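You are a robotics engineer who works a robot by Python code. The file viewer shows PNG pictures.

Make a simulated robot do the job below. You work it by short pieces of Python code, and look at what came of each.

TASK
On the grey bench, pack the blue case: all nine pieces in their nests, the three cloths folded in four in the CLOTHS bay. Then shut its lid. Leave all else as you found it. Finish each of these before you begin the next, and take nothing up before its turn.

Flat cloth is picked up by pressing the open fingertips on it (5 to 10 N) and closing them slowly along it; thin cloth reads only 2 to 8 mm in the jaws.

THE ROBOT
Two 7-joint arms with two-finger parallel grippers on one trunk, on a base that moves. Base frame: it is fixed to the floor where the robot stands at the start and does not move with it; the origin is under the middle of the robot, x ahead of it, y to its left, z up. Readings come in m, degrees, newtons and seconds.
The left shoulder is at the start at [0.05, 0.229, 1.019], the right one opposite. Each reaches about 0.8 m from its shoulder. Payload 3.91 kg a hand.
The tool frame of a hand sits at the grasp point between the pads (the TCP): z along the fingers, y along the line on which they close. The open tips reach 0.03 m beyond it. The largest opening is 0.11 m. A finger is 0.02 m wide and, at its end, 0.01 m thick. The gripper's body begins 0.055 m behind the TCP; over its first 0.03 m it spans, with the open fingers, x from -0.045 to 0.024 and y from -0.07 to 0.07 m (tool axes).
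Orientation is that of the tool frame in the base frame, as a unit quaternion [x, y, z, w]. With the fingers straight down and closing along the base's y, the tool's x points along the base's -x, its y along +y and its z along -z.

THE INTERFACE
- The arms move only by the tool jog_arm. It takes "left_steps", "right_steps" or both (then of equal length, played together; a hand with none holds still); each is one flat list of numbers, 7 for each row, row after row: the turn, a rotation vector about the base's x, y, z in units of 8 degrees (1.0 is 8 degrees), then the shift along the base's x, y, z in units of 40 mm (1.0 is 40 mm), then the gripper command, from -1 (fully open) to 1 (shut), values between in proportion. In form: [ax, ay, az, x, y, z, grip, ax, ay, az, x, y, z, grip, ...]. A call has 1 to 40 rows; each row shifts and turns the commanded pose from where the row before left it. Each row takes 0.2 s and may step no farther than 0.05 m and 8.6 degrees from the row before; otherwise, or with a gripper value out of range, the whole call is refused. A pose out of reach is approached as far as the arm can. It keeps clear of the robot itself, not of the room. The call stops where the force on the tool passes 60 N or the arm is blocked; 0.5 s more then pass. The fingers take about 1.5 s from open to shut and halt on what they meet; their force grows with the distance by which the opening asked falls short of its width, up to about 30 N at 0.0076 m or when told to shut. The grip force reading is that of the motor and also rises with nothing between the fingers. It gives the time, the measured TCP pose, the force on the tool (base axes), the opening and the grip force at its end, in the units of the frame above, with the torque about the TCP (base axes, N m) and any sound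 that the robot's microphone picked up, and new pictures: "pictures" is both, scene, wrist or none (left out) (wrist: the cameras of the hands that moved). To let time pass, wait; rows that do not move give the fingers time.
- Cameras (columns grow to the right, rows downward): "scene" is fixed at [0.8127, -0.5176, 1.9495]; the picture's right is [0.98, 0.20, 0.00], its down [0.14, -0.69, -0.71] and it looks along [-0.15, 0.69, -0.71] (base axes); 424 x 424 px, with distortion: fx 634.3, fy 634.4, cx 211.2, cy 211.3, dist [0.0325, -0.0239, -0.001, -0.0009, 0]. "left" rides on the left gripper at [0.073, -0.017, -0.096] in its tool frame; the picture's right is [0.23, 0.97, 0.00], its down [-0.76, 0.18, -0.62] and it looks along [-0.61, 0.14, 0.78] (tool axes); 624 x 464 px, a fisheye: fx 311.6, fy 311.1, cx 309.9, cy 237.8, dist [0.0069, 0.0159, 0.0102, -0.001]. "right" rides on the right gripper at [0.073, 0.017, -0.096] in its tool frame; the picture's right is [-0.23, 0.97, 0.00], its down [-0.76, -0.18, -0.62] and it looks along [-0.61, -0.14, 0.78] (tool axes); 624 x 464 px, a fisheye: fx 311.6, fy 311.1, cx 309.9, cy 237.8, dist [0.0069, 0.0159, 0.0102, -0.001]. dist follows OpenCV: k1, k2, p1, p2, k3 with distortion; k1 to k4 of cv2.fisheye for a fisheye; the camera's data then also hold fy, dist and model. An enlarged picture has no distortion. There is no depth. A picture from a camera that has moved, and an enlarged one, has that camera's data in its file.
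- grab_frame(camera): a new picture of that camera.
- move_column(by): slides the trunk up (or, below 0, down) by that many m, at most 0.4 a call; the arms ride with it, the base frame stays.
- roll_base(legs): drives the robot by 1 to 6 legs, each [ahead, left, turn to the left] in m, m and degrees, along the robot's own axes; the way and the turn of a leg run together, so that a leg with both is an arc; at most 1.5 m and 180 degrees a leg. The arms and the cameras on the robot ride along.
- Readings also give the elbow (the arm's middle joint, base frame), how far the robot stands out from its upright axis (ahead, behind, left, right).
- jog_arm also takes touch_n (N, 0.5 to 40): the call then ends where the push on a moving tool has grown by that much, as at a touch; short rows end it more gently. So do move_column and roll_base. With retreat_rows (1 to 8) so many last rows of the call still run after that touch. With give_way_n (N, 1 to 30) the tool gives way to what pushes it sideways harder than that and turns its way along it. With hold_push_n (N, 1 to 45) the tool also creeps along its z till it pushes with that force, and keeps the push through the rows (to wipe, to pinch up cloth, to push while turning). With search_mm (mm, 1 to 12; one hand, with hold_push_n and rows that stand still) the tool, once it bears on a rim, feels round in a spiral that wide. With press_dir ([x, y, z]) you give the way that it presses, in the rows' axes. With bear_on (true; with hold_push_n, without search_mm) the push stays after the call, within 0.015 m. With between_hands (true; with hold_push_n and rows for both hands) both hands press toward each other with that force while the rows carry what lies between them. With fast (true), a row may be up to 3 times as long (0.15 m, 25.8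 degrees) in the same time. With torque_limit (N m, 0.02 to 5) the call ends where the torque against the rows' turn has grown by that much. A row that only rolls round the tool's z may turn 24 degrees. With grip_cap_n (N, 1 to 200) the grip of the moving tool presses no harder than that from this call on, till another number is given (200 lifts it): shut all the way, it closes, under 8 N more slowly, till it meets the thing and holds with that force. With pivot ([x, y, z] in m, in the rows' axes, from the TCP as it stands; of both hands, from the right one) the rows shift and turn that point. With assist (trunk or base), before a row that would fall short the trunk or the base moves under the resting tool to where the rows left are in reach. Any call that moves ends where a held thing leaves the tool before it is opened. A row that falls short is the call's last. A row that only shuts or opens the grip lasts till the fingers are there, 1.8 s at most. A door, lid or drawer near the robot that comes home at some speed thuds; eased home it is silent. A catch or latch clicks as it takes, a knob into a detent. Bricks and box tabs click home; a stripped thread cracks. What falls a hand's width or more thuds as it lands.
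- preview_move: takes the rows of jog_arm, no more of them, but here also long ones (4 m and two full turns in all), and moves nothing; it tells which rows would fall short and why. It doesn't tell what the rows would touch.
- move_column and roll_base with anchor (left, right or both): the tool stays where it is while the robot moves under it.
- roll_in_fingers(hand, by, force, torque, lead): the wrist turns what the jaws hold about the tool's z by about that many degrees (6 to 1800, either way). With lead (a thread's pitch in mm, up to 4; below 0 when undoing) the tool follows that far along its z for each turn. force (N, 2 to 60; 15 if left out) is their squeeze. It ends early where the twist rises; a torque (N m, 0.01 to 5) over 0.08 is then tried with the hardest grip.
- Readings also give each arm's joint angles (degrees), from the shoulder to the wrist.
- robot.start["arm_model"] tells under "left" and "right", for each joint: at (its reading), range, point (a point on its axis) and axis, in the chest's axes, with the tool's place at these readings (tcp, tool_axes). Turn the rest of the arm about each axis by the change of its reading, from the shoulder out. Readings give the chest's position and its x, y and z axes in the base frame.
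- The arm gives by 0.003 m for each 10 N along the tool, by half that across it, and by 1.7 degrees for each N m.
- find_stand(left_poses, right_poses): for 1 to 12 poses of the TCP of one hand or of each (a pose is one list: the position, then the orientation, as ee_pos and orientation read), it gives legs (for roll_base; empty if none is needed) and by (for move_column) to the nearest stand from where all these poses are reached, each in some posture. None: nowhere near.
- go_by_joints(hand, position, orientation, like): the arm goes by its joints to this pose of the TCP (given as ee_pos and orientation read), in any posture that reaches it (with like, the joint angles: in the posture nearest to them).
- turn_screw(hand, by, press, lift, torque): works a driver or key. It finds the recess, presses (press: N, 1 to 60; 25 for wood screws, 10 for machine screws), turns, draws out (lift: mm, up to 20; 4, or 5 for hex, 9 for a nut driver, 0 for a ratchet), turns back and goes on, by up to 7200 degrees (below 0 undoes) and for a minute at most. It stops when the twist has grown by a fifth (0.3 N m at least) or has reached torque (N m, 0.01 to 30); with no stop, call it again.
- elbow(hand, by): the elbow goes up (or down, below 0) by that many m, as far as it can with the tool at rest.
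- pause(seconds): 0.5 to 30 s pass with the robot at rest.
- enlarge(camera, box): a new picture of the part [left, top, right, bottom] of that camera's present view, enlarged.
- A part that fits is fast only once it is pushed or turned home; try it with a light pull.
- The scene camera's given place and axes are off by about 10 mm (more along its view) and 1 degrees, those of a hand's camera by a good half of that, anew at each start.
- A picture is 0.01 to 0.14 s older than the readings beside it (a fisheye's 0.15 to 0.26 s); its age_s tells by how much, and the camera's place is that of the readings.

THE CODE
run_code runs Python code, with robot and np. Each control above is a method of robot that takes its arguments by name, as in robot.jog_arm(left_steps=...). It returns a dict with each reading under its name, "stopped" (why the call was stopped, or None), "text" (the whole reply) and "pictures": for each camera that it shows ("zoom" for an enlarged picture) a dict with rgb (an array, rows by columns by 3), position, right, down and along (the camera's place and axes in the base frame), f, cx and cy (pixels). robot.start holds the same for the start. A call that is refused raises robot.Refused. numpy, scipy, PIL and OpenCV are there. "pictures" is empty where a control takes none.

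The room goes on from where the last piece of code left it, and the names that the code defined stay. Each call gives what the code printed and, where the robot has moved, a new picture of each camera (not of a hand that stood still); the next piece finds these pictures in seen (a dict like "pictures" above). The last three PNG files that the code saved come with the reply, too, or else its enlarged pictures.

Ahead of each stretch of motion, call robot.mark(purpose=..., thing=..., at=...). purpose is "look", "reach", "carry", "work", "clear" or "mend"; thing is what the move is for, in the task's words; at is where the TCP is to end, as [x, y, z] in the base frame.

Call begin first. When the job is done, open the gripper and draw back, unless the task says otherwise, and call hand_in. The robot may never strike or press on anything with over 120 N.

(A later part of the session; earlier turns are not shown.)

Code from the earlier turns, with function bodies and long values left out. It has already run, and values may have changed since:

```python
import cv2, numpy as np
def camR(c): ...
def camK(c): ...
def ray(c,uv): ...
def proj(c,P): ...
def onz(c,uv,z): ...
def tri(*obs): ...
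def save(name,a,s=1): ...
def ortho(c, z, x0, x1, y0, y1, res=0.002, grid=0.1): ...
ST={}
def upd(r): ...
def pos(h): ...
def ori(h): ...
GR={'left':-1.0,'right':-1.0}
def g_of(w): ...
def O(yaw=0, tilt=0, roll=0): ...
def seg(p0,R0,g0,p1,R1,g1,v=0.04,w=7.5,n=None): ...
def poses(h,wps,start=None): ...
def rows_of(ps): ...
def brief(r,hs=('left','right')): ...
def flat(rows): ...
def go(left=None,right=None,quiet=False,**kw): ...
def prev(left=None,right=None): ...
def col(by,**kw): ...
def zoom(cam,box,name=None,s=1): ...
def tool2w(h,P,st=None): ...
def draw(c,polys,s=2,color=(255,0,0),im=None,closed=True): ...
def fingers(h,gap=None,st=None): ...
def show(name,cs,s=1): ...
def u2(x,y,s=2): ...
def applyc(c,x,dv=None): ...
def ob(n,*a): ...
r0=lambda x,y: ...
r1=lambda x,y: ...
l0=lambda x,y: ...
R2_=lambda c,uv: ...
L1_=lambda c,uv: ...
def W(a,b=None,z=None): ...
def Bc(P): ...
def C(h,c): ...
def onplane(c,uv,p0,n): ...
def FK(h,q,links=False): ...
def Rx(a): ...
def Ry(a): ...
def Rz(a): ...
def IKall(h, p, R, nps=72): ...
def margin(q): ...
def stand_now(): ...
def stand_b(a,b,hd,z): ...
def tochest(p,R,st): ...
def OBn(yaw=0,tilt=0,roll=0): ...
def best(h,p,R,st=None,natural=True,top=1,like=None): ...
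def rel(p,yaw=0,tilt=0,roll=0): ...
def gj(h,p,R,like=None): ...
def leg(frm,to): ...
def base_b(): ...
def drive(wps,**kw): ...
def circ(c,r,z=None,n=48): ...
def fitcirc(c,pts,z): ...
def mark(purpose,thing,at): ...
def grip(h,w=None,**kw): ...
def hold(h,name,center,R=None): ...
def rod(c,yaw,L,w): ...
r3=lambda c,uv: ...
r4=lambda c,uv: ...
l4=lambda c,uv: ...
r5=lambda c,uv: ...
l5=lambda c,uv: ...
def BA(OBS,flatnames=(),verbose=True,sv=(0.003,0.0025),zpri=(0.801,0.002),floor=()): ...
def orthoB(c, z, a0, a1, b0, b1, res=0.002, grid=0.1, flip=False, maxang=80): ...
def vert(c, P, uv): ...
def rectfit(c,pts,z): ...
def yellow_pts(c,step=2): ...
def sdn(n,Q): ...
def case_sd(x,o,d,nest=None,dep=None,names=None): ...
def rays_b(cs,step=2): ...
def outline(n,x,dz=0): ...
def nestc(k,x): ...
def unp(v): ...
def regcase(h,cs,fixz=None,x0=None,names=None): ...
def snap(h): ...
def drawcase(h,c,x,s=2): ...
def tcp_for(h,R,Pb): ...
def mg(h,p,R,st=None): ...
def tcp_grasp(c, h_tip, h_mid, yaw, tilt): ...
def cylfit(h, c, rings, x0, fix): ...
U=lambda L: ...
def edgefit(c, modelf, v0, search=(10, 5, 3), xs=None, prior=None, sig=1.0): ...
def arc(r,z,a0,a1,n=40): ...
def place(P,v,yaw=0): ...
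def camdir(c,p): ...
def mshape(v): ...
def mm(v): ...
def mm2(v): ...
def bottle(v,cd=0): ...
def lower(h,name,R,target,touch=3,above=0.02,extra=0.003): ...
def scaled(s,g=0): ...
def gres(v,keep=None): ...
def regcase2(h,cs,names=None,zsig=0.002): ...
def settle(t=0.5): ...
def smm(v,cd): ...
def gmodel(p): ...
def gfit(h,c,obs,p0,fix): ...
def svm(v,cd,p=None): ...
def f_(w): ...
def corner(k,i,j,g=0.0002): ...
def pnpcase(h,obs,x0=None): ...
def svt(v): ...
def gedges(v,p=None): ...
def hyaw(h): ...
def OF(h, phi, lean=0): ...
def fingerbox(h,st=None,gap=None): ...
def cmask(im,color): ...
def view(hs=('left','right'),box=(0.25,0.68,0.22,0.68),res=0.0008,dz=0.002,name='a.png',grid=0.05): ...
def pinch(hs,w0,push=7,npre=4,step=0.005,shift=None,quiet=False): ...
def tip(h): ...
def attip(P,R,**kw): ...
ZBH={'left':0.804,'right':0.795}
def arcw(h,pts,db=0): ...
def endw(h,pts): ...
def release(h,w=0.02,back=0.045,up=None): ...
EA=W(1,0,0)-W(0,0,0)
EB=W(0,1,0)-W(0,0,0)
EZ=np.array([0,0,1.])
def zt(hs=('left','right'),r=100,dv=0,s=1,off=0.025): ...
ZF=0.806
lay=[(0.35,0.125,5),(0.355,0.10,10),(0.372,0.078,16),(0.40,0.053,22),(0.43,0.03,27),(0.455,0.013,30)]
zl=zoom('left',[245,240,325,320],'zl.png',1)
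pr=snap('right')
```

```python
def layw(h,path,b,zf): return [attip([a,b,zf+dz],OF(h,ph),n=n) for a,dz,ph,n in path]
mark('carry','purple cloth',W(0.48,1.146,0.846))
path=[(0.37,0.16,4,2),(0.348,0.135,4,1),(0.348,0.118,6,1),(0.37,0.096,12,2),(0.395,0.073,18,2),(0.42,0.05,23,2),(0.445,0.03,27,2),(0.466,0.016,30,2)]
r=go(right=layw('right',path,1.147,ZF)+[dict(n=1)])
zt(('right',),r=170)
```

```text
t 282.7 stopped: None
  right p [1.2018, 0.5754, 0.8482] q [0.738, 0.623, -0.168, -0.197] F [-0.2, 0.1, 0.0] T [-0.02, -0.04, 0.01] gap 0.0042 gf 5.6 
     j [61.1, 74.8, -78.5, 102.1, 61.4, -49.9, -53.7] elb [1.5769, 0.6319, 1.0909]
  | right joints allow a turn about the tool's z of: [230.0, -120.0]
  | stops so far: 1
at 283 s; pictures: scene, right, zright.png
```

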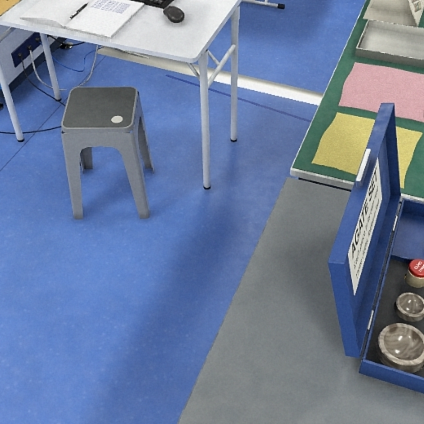

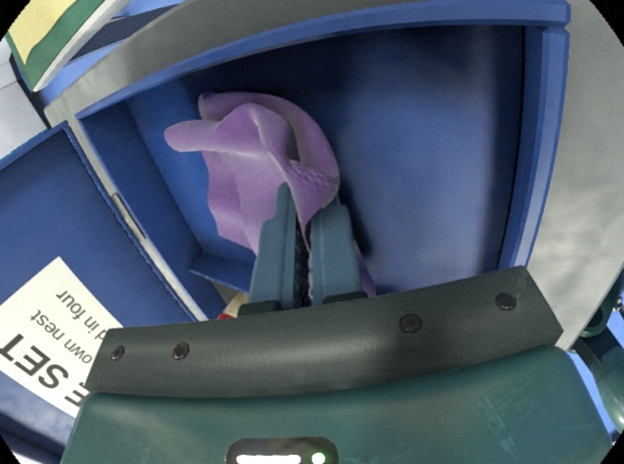

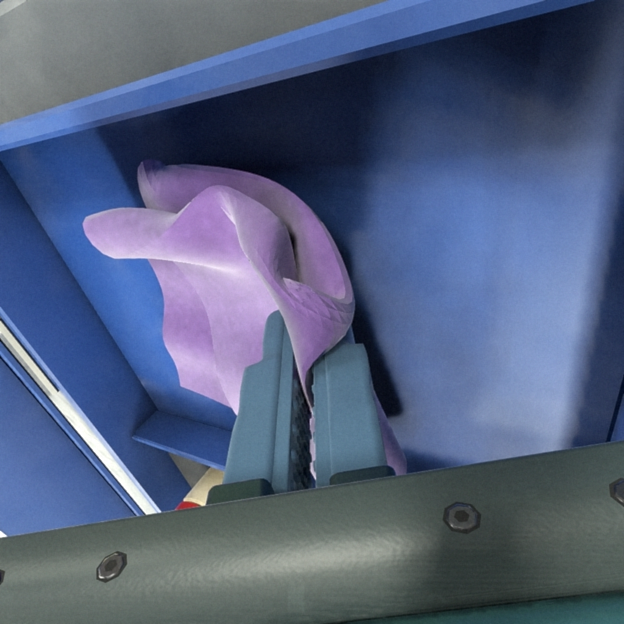

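```python
mark('clear','purple cloth',W(0.47,1.08,0.97))
Rr=[dict(w=0.024,d=EZ*0.004,n=2),dict(n=1),attip([0.495,1.147,ZF+0.04],OF('right',30),n=2),attip([0.515,1.145,ZF+0.075],OF('right',25),n=2),attip([0.46,1.075,ZF+0.14],OF('right',5),w=0.04),dict(n=2)]
r=go(right=Rr)
pr=snap('right')
show('a.png',[orthoB(C('right',pr),0.815,0.28,0.58,1.0,1.26,0.0005,0.05,True)])
```

```text
t 285.6 stopped: None
  right p [1.1714, 0.508, 0.9762] q [0.765, 0.643, -0.026, -0.036] F [0.0, 0.0, 0.0] T [0.0, 0.0, 0.01] gap 0.0401 gf 0.2 
     j [81.9, 55.3, -73.2, 88.8, 82.1, -95.9, -57.8] elb [1.468, 0.6001, 1.115]
  | right joints allow a turn about the tool's z of: [230.0, -110.0]
  | stops so far: 1
at 286 s; pictures: scene, right, a.png
```

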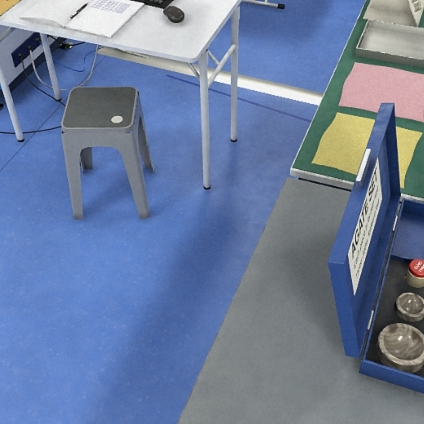

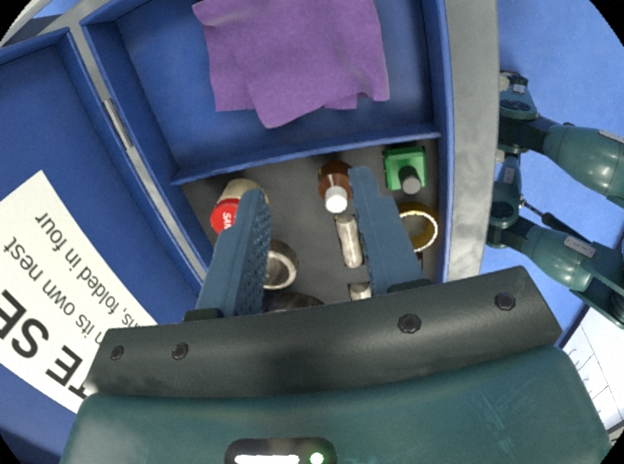

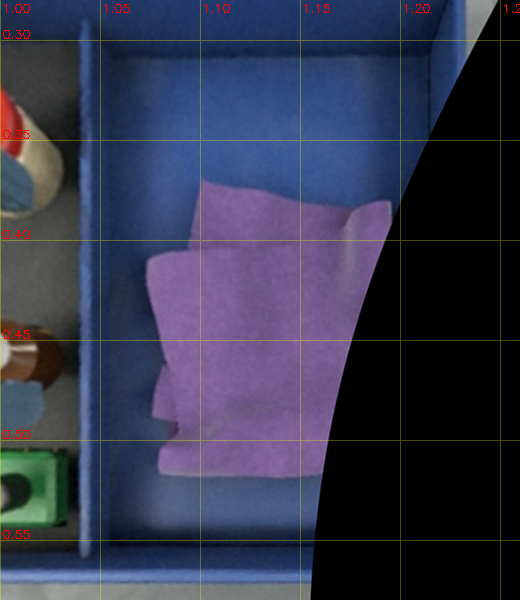

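```python
zr=zoom('right',[180,0,400,140],'zr.png',2)
```

```text
at 286 s; pictures: zr.png
```

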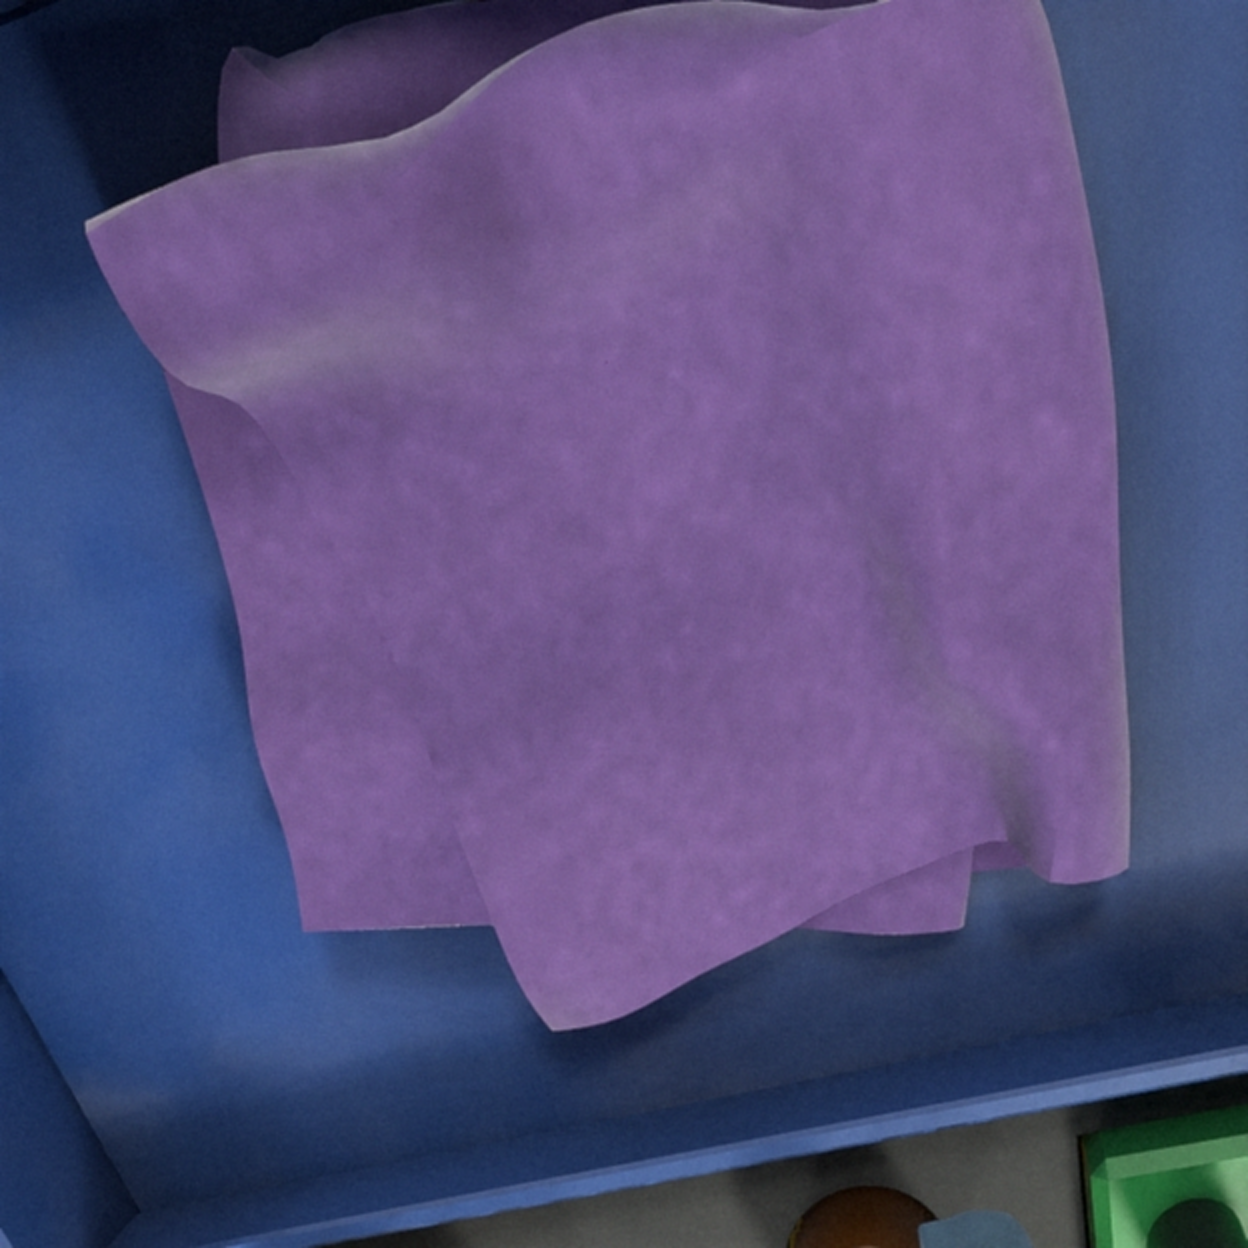

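```python
mark('mend','purple cloth',W(0.405,1.1025,0.842))
Rq=OBn(238,0,2.5)
r=go(right=[attip([0.405,1.1025,ZF+0.06],Rq,w=0.04,v=0.03),attip([0.405,1.1025,ZF+0.016],Rq,v=0.02)],quiet=True)
u=(-0.85*EA+0.53*EB)
ws=[0.04]*4+[0.036,0.032,0.028,0.024,0.02,0.017,0.017]
rows=[];wp=0.04
for w in ws:
    rows.append([0,0,0,*(u*(wp-w)/2/0.04),g_of(w)]);wp=w
r=upd(robot.jog_arm(right_steps=flat(rows),hold_push_n=4));GR['right']=g_of(0.017);brief(r,('right',));print(tip('right'))
zt(('right',),r=150)
```

```text
t 290.1 stopped: None
  right p [1.1105, 0.5534, 0.8375] q [0.912, 0.409, 0.009, 0.022] F [1.3, 0.3, 3.8] T [-0.02, -0.08, 0.01] gap 0.016 gf 0.5 
     j [72.1, 37.5, -74.2, 48.3, 78.3, -86.0, -48.6] elb [1.4019, 0.54, 1.0632]
  | right joints allow a turn about the tool's z of: [220.0, -120.0]
  | stops so far: 1
[0.3962 1.1084 0.8075]
at 290 s; pictures: scene, right, zright.png
```

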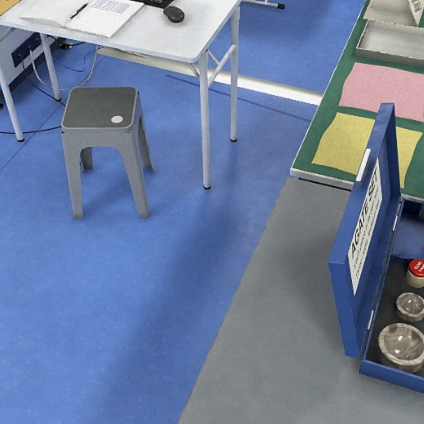

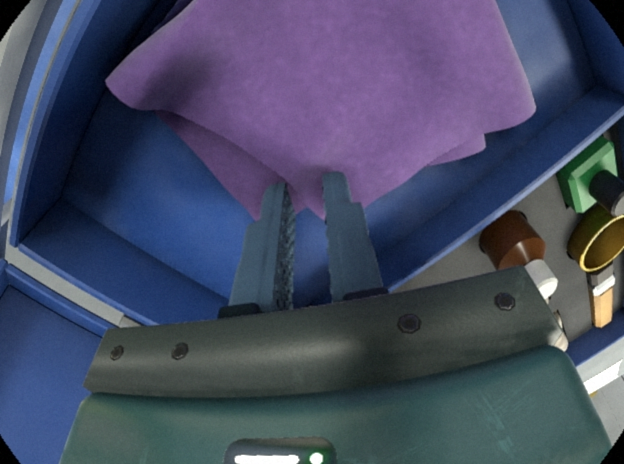

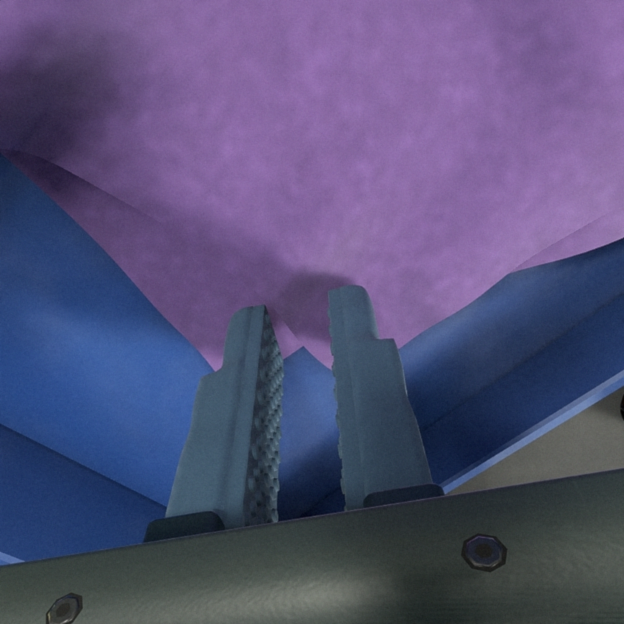

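```python
mark('clear','purple cloth',W(0.46,1.12,0.98))
r=go(right=[dict(d=EZ*0.03,n=2),attip([0.46,1.125,ZF+0.15],OF('right',5),w=0.06),dict(n=2)])
pr=snap('right')
show('a.png',[orthoB(C('right',pr),0.812,0.28,0.58,1.0,1.26,0.0005,0.05,True)])
uv=proj(C('right',pr),W(np.array([[0.44,1.135,0.81]])))[0]
zr=zoom('right',[uv[0]-110,max(0,uv[1]-110),uv[0]+110,uv[1]+110],'zr.png',2)
```

```text
t 292.1 stopped: None
  right p [1.1794, 0.5581, 0.9844] q [0.765, 0.642, -0.03, -0.035] F [0.3, 0.0, 0.1] T [0.0, 0.03, 0.01] gap 0.06 gf 0.1 
     j [81.0, 59.0, -70.1, 84.5, 81.9, -96.8, -65.9] elb [1.4871, 0.609, 1.1151]
  | right joints allow a turn about the tool's z of: [240.0, -100.0]
  | stops so far: 1
at 292 s; pictures: scene, right, a.png, zr.png
```

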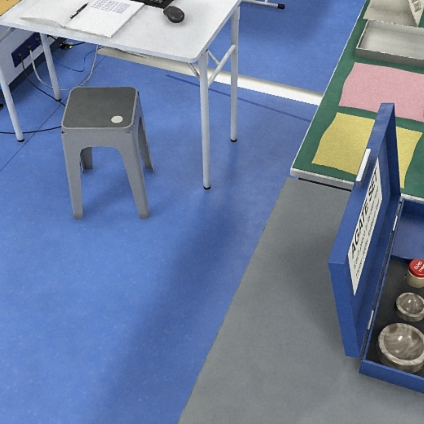

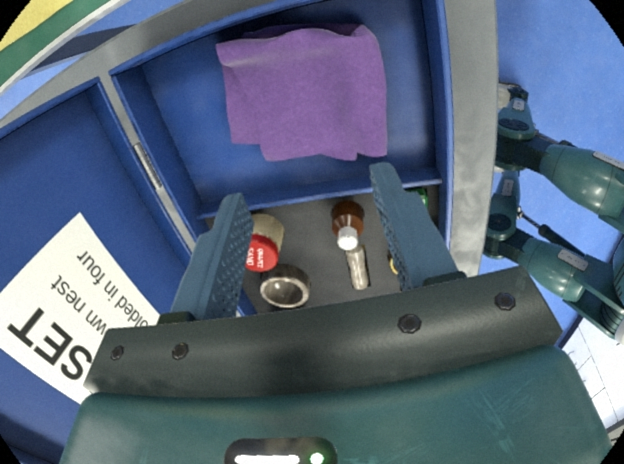

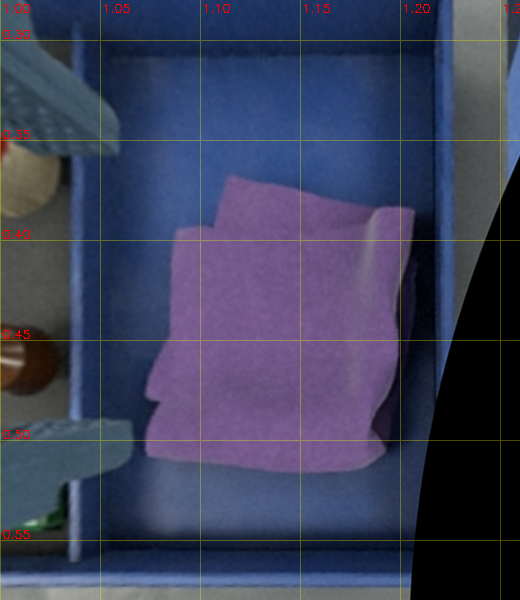

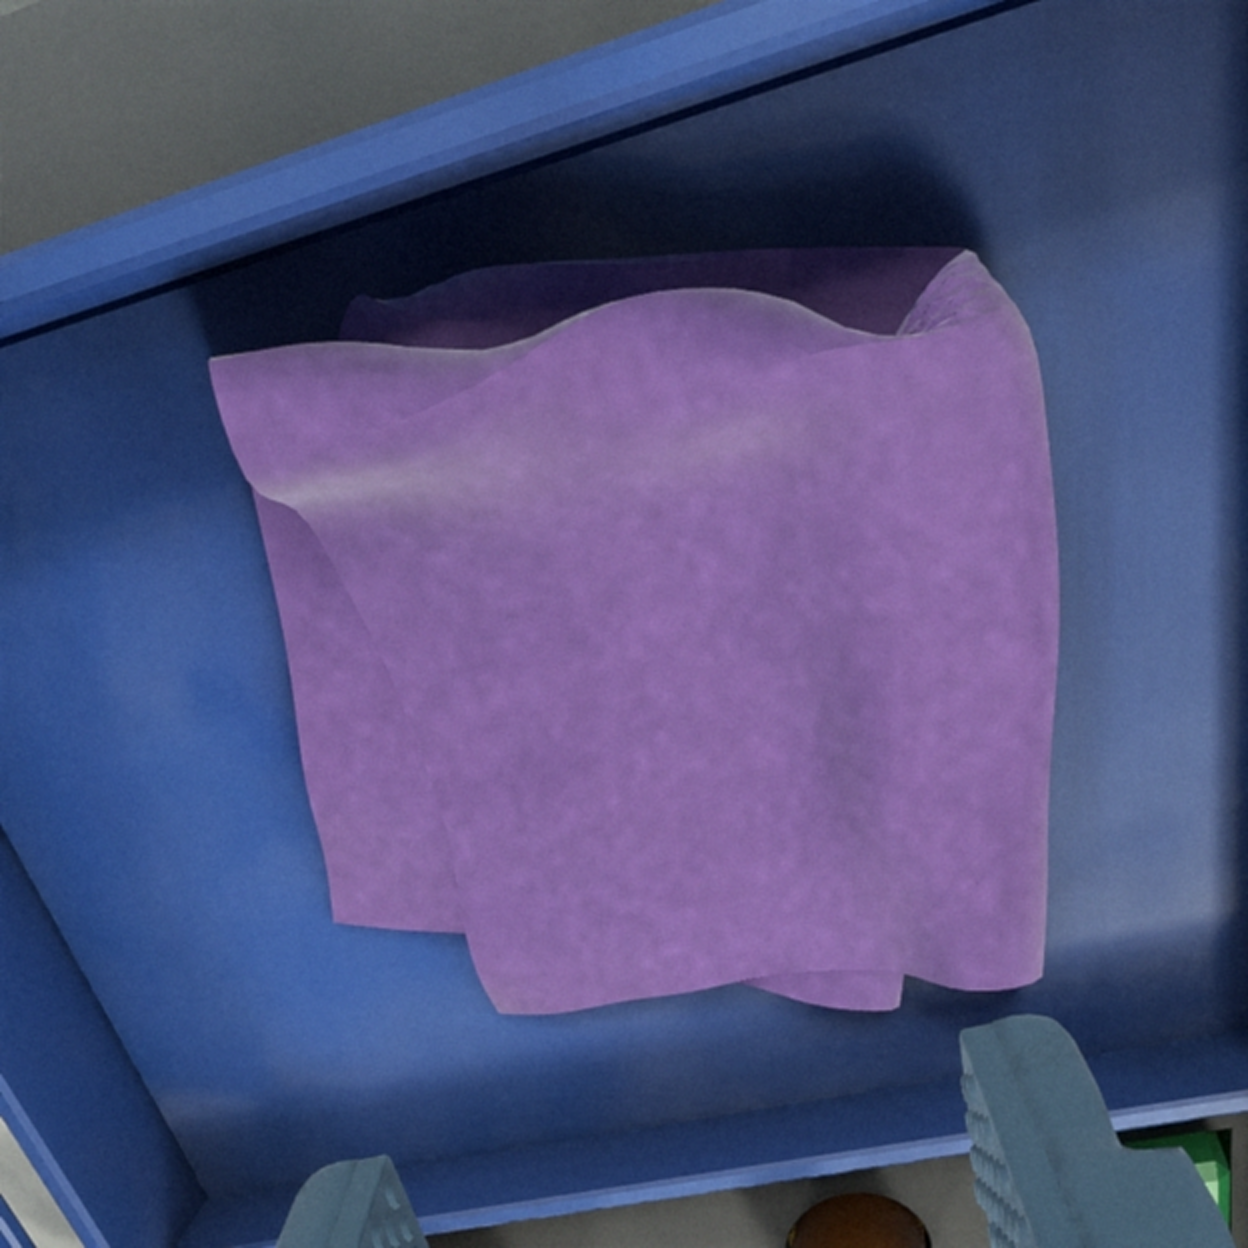

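```python
mark('reach','white cloth',W(0.48,0.155,0.95))
bb=base_b()[1]
r=go(left=[attip([0.49,bb-0.105,0.935],OF('left',0,0),w=0.04)],right=[attip([0.495,bb+0.105,0.928],OF('right',0,0),w=0.04)],quiet=True)
r=drive([(0.98,0.158,180)])
settle(0.5); print(tip('left'),tip('right'))
cs=view(res=0.0007,box=(0.28,0.68,-0.04,0.36))
```

```text
legs [[0.0, 0.583, 0.1]]
t 299.5 stopped: None
  | stops so far: 1
base(bench) [  0.9814   0.1675 180.1   ] [0.55, 0.3, 0.42, 0.42] [1.5284, -0.4779, 1.1367]
[0.49   0.0596 0.9354] [0.4954 0.2694 0.9276]
at 300 s; pictures: scene, right, left, a.png
```

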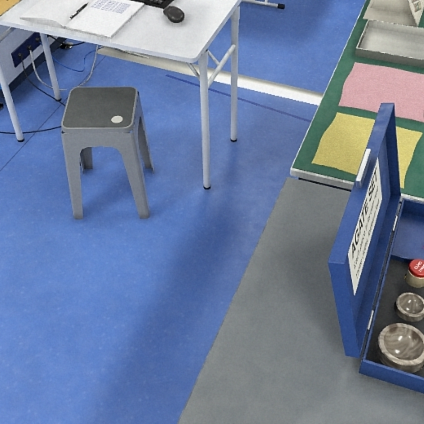

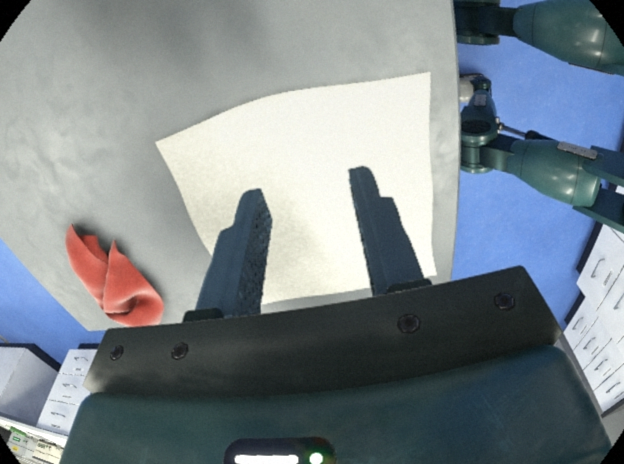

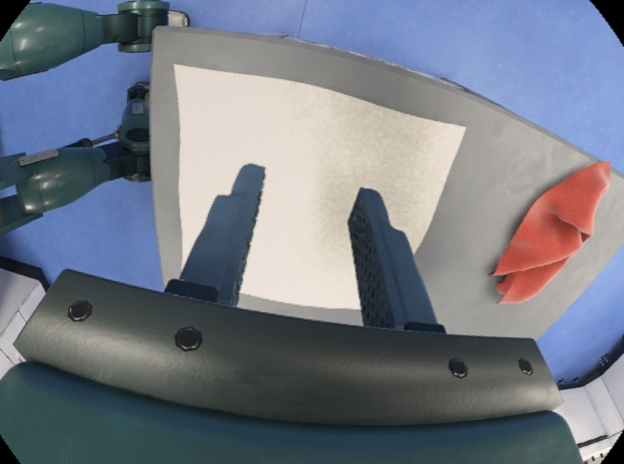

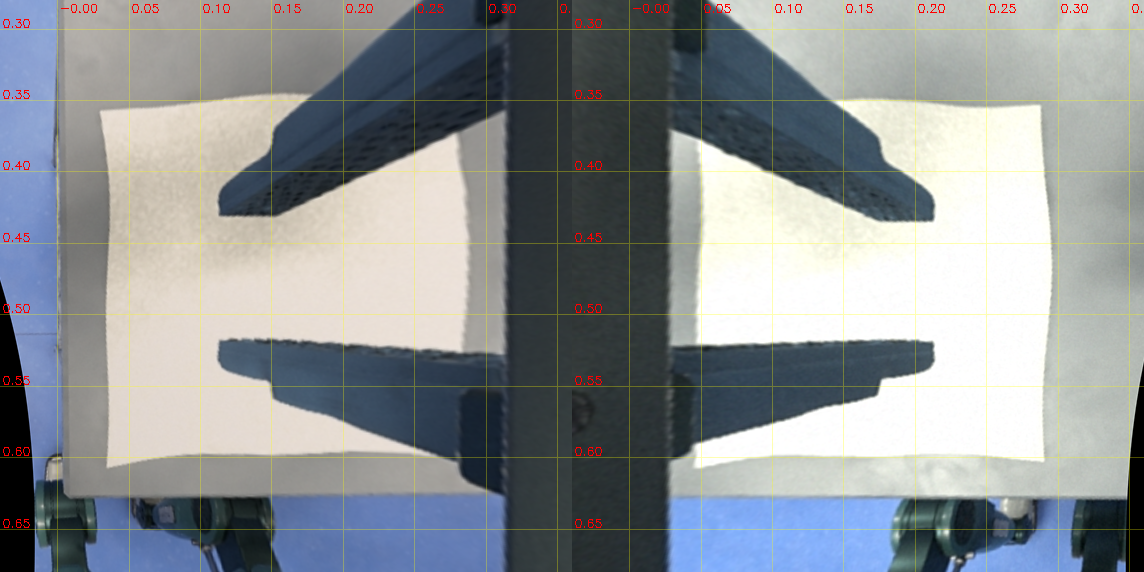

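```python
mark('reach','white cloth',W(0.479,0.165,0.835))
r=go(left=[attip([0.480,0.066,ZBH['left']+0.025],OF('left',0),v=0.035),attip([0.480,0.066,ZBH['left']+0.008],OF('left',0),n=2)],
     right=[attip([0.478,0.264,ZBH['right']+0.025],OF('right',0),v=0.035),attip([0.478,0.264,ZBH['right']+0.008],OF('right',0),n=2)],quiet=True)
r=pinch(('left','right'),0.04,push=7,npre=3)
print(tip('left'),tip('right'))
cs=view(res=0.0007,box=(0.28,0.68,-0.04,0.36))
```

```text
t 310.2 stopped: None
  left p [1.0163, -0.4886, 0.8358] q [-0.644, 0.765, 0.004, -0.001] F [0.0, 1.0, 7.2] T [-0.06, 0.04, 0.01] gap 0.0025 gf 13.5 
     j [81.7, 24.8, -98.2, 82.9, 83.6, -77.3, -30.6] elb [1.139, -0.7558, 1.092]
  right p [1.0482, -0.2943, 0.8273] q [0.765, 0.643, -0.002, 0.0] F [1.0, -1.0, 7.1] T [0.04, -0.05, 0.0] gap 0.0025 gf 13.5 
     j [68.6, 24.0, -80.1, 81.6, 70.6, -87.8, -33.7] elb [1.2689, -0.0901, 1.034]
  | left joints allow a turn about the tool's z of: [140.0, -200.0]
  | right joints allow a turn about the tool's z of: [230.0, -140.0]
  | stops so far: 1
[0.4794 0.0665 0.8058] [0.4779 0.2632 0.7973]
at 310 s; pictures: scene, right, left, a.png
```

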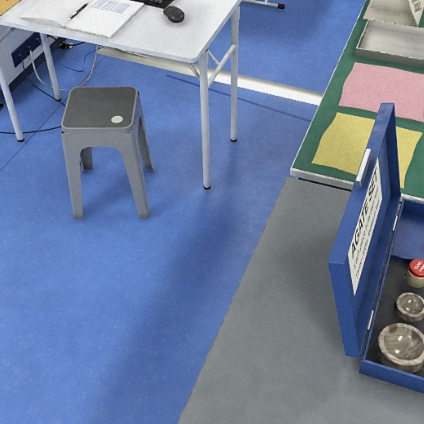

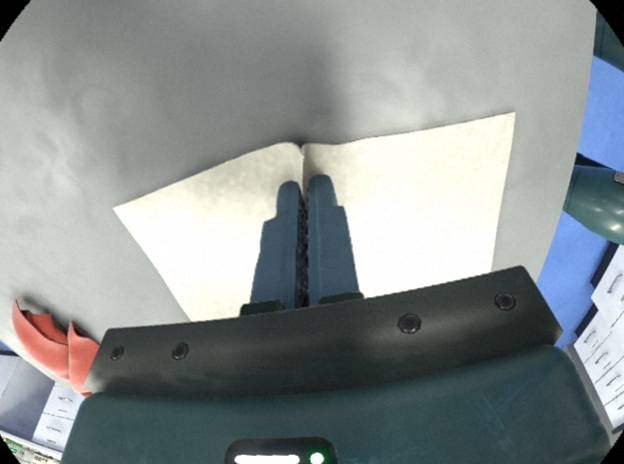

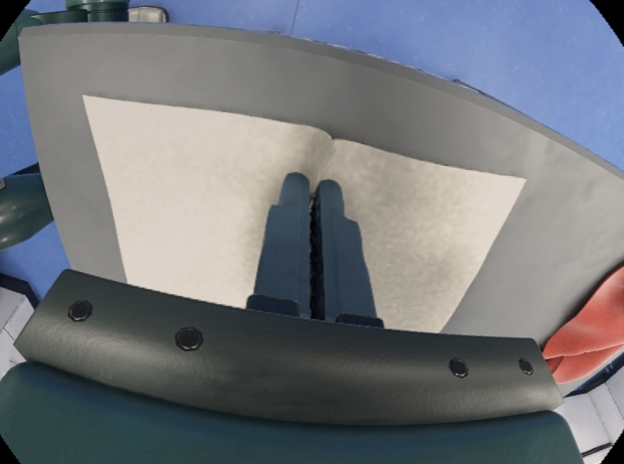

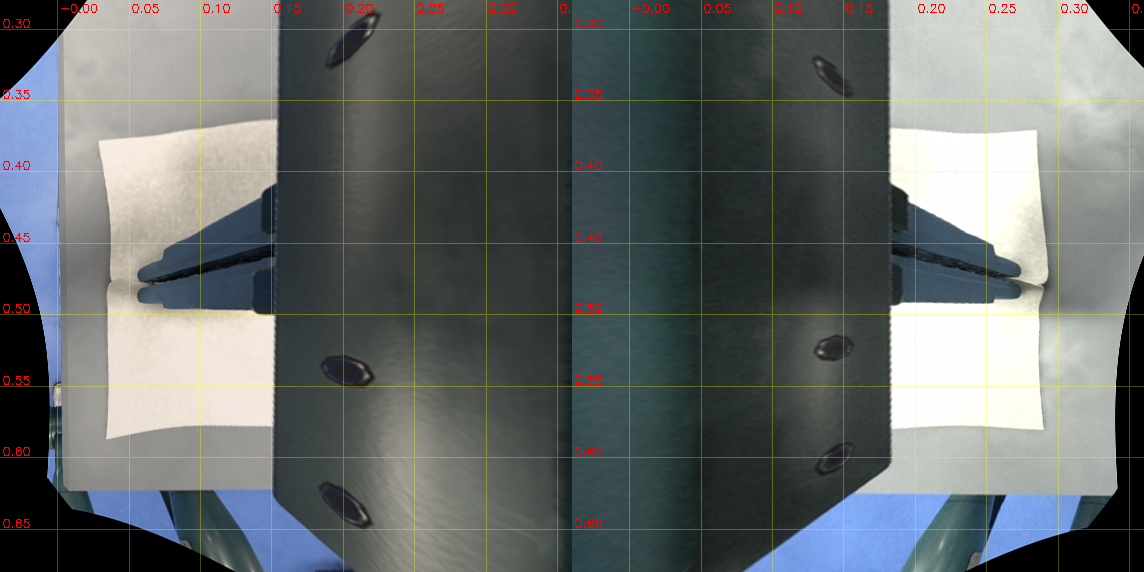

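```python
mark('work','white cloth',W(0.585,0.165,0.835))
path=[(0.478,0.06,0,3),(0.465,0.115,0,3),(0.445,0.133,0,2),(0.435,0.128,0,2),(0.445,0.112,5,2),(0.47,0.09,12,2),(0.495,0.066,20,2),(0.52,0.043,28,2),(0.545,0.023,35,2),(0.565,0.011,40,2)]
L=endw('left',[(a,0.066,dz,ph,n) for a,dz,ph,n in path]); Rr=endw('right',[(a,0.2645,dz,ph,n) for a,dz,ph,n in path])
r=go(left=L+[dict(n=1)],right=Rr+[dict(n=1)])
zt(r=150,dv=0)
```

```text
t 315.1 stopped: None
  left p [1.1199, -0.5069, 0.8348] q [-0.608, 0.718, 0.261, -0.217] F [0.0, 2.2, 3.2] T [-0.02, -0.07, -0.02] gap 0.0025 gf 13.8 
     j [77.0, 33.5, -112.1, 127.9, 23.4, -84.6, 18.1] elb [1.1569, -0.8029, 1.0688]
  right p [1.1515, -0.311, 0.8276] q [0.717, 0.606, -0.223, -0.264] F [-4.0, -2.1, 5.2] T [0.0, 0.1, 0.08] gap 0.0025 gf 13.5 
     j [59.5, 36.8, -95.7, 126.9, 15.7, -88.6, 4.2] elb [1.327, -0.037, 1.003]
  | left joints allow a turn about the tool's z of: [220.0, -230.0]
  | right joints allow a turn about the tool's z of: [230.0, -220.0]
  | stops so far: 1
at 315 s; pictures: scene, right, left, zleft.png, zright.png
```

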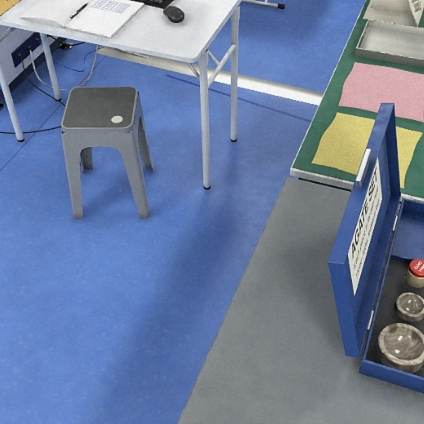

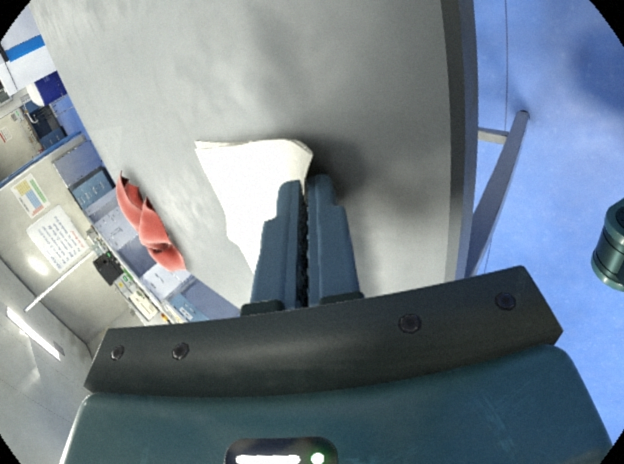

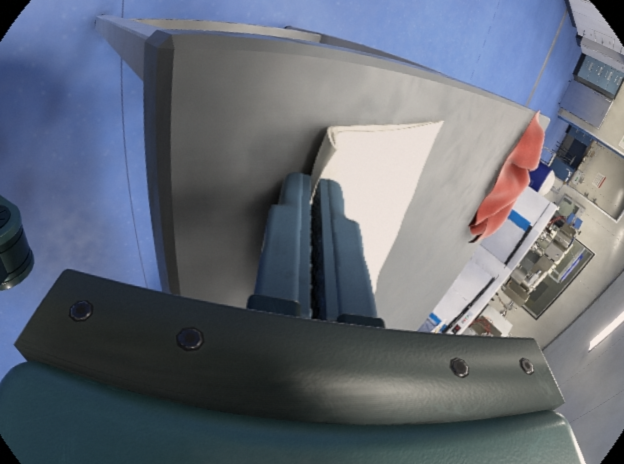

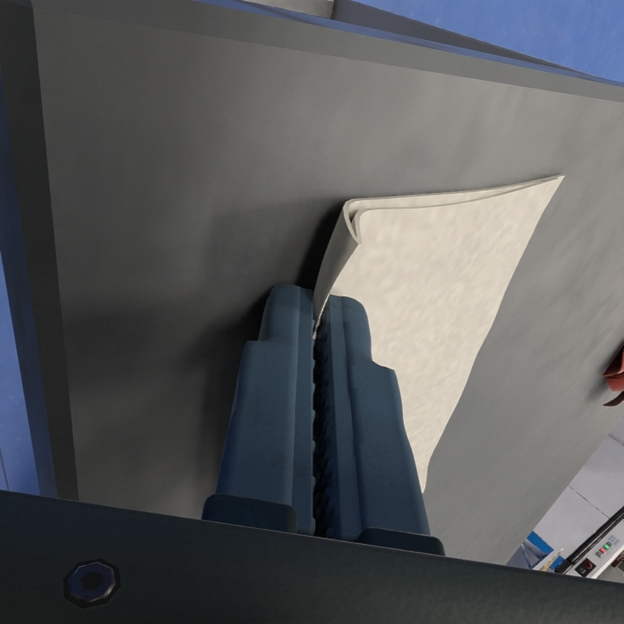

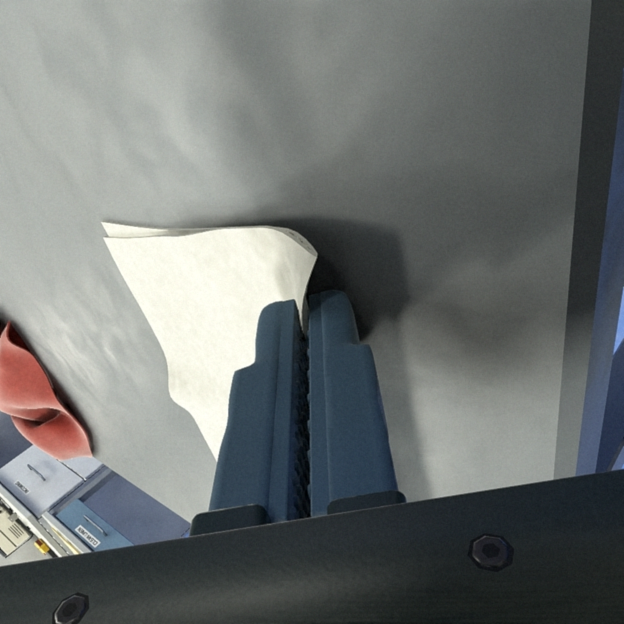

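```python
mark('clear','white cloth',W(0.55,0.165,0.93))
L=[dict(d=EZ*0.003,n=1)]+release('left',0.02,0.04)+[attip([0.58,-0.03,0.95],OBn(100,35,0),w=0.06)]
Rr=[dict(d=EZ*0.003,n=1)]+release('right',0.02,0.04)+[attip([0.56,0.22,ZBH['right']+0.09],OBn(235,5,-10),w=0.05),attip([0.52,0.17,ZBH['right']+0.07],OBn(180,0,0),wv=8.3,w=0.09),dict(n=2)]
r=go(left=L,right=Rr)
cs=view(res=0.0006,box=(0.38,0.66,-0.02,0.36))
```

```text
t 320.0 stopped: None
  left p [1.099, -0.6185, 0.9741] q [0.675, -0.675, -0.212, -0.21] F [-0.1, 0.1, 0.8] T [-0.06, -0.09, 0.03] gap 0.0604 gf 0.1 
     j [92.3, 73.5, -93.9, 119.4, 111.3, -60.2, -40.4] elb [1.285, -0.9631, 1.1398]
  right p [1.076, -0.3925, 0.8921] q [0.996, -0.086, 0.004, 0.003] F [0.3, 0.1, 0.1] T [-0.01, 0.03, 0.01] gap 0.0904 gf 0.1 
     j [68.3, 12.1, -71.3, 86.6, 68.2, -101.6, 68.9] elb [1.2429, -0.1479, 1.029]
  | left joints allow a turn about the tool's z of: [130.0, -210.0]
  | right joints allow a turn about the tool's z of: [110.0, -240.0]
  | stops so far: 1
at 320 s; pictures: scene, right, left, a.png
```

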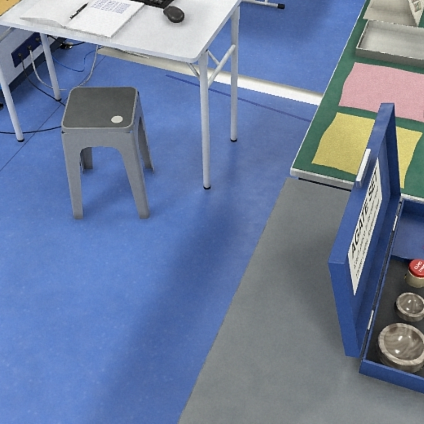

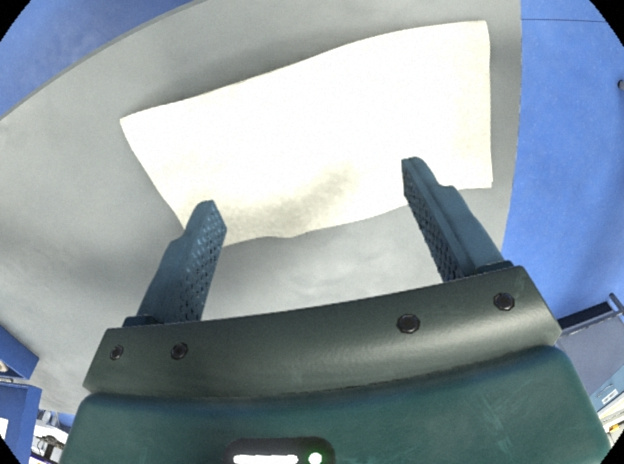

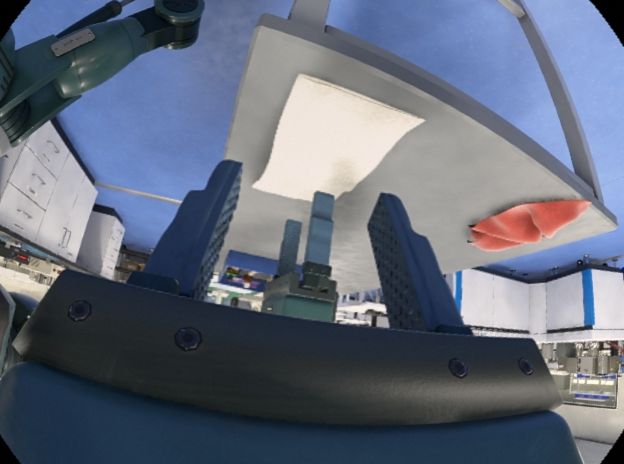

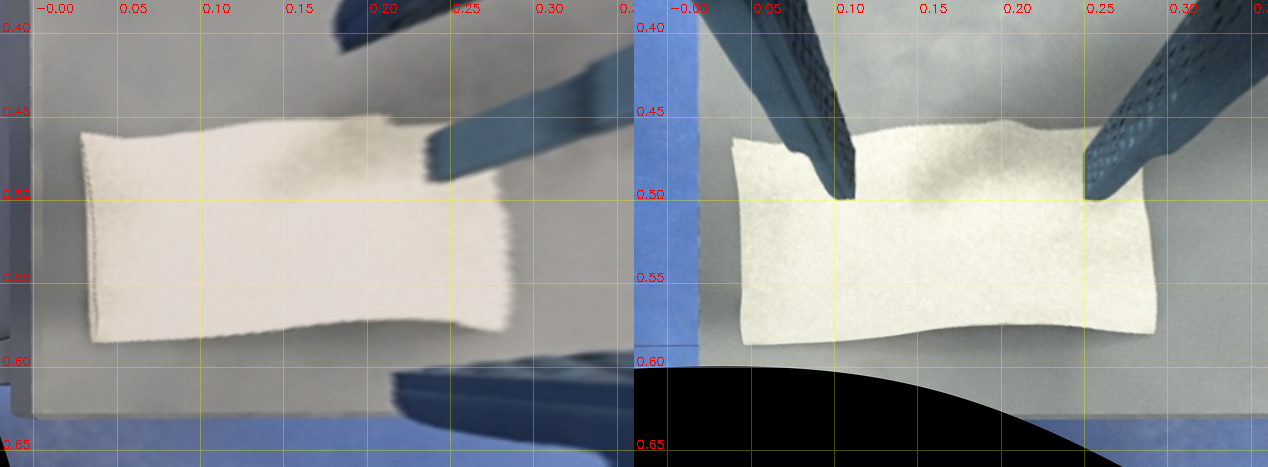

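```python
mark('reach','white cloth',W(0.521,0.166,0.828))
r=go(right=[attip([0.521,0.166,ZBH['right']+0.025],OBn(180),w=0.095,v=0.03),attip([0.521,0.166,ZBH['right']+0.009],OBn(180),n=2)],quiet=True)
r=pinch(('right',),0.095,push=8,npre=3,step=0.006)
print(tip('right'))
cs=view(res=0.0006,box=(0.38,0.66,-0.02,0.36))
uv=proj(C('left',cs['left']),W(np.array([[0.52,0.15,0.82]])))[0]
zl=zoom('left',[uv[0]-80,uv[1]-80,uv[0]+80,uv[1]+80],'zl.png',1)
```

```text
t 328.7 stopped: None
  right p [1.0736, -0.3985, 0.831] q [0.996, -0.087, -0.003, 0.006] F [0.6, 0.2, 11.0] T [-0.03, -0.01, -0.01] gap 0.0091 gf 25.3 
     j [62.8, 11.1, -74.4, 82.8, 62.3, -94.8, 66.9] elb [1.2531, -0.1549, 1.0008]
  | right joints allow a turn about the tool's z of: [130.0, -240.0]
  | stops so far: 1
[0.5206 0.1646 0.801 ]
at 329 s; pictures: scene, right, a.png, zl.png
```

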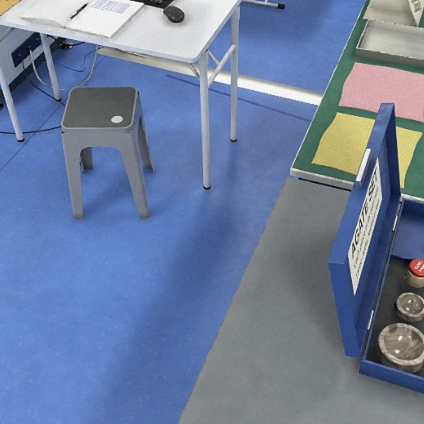

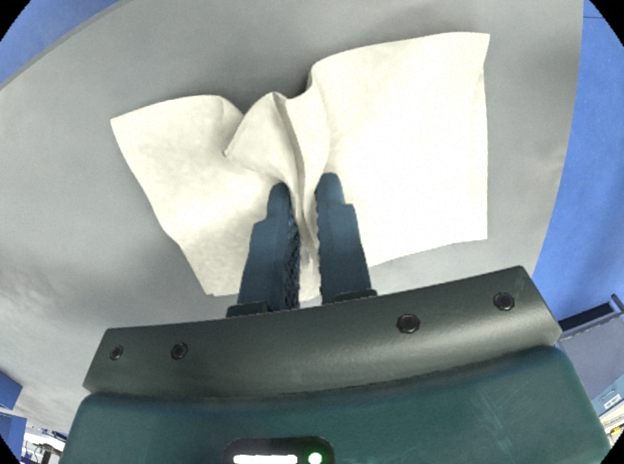

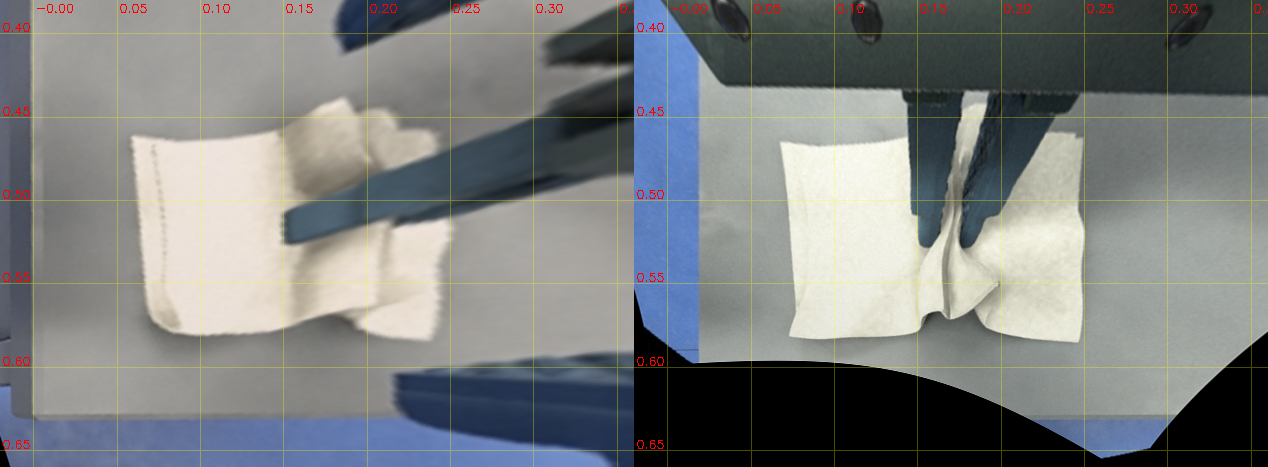

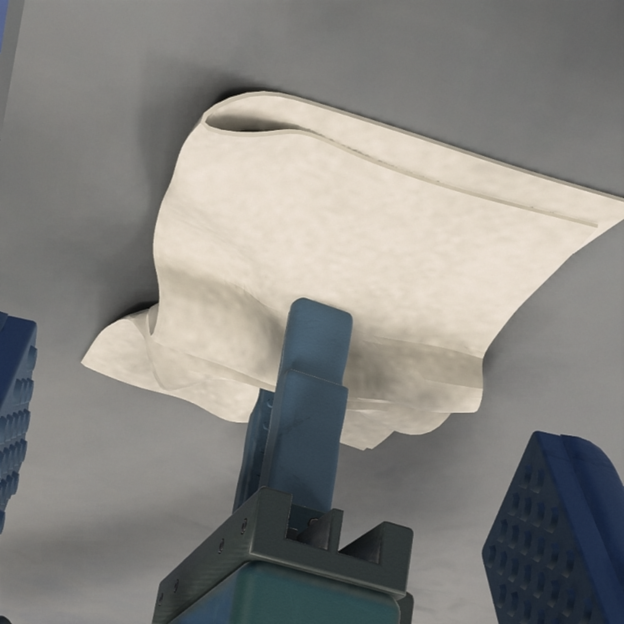

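```python
zr=zoom('right',[200,60,400,300],'zr.png',2)
zl=zoom('left',[uv[0]-10,uv[1]-20,uv[0]+60,uv[1]+50],'zl.png',1)
```

```text
at 329 s; pictures: zr.png, zl.png
```

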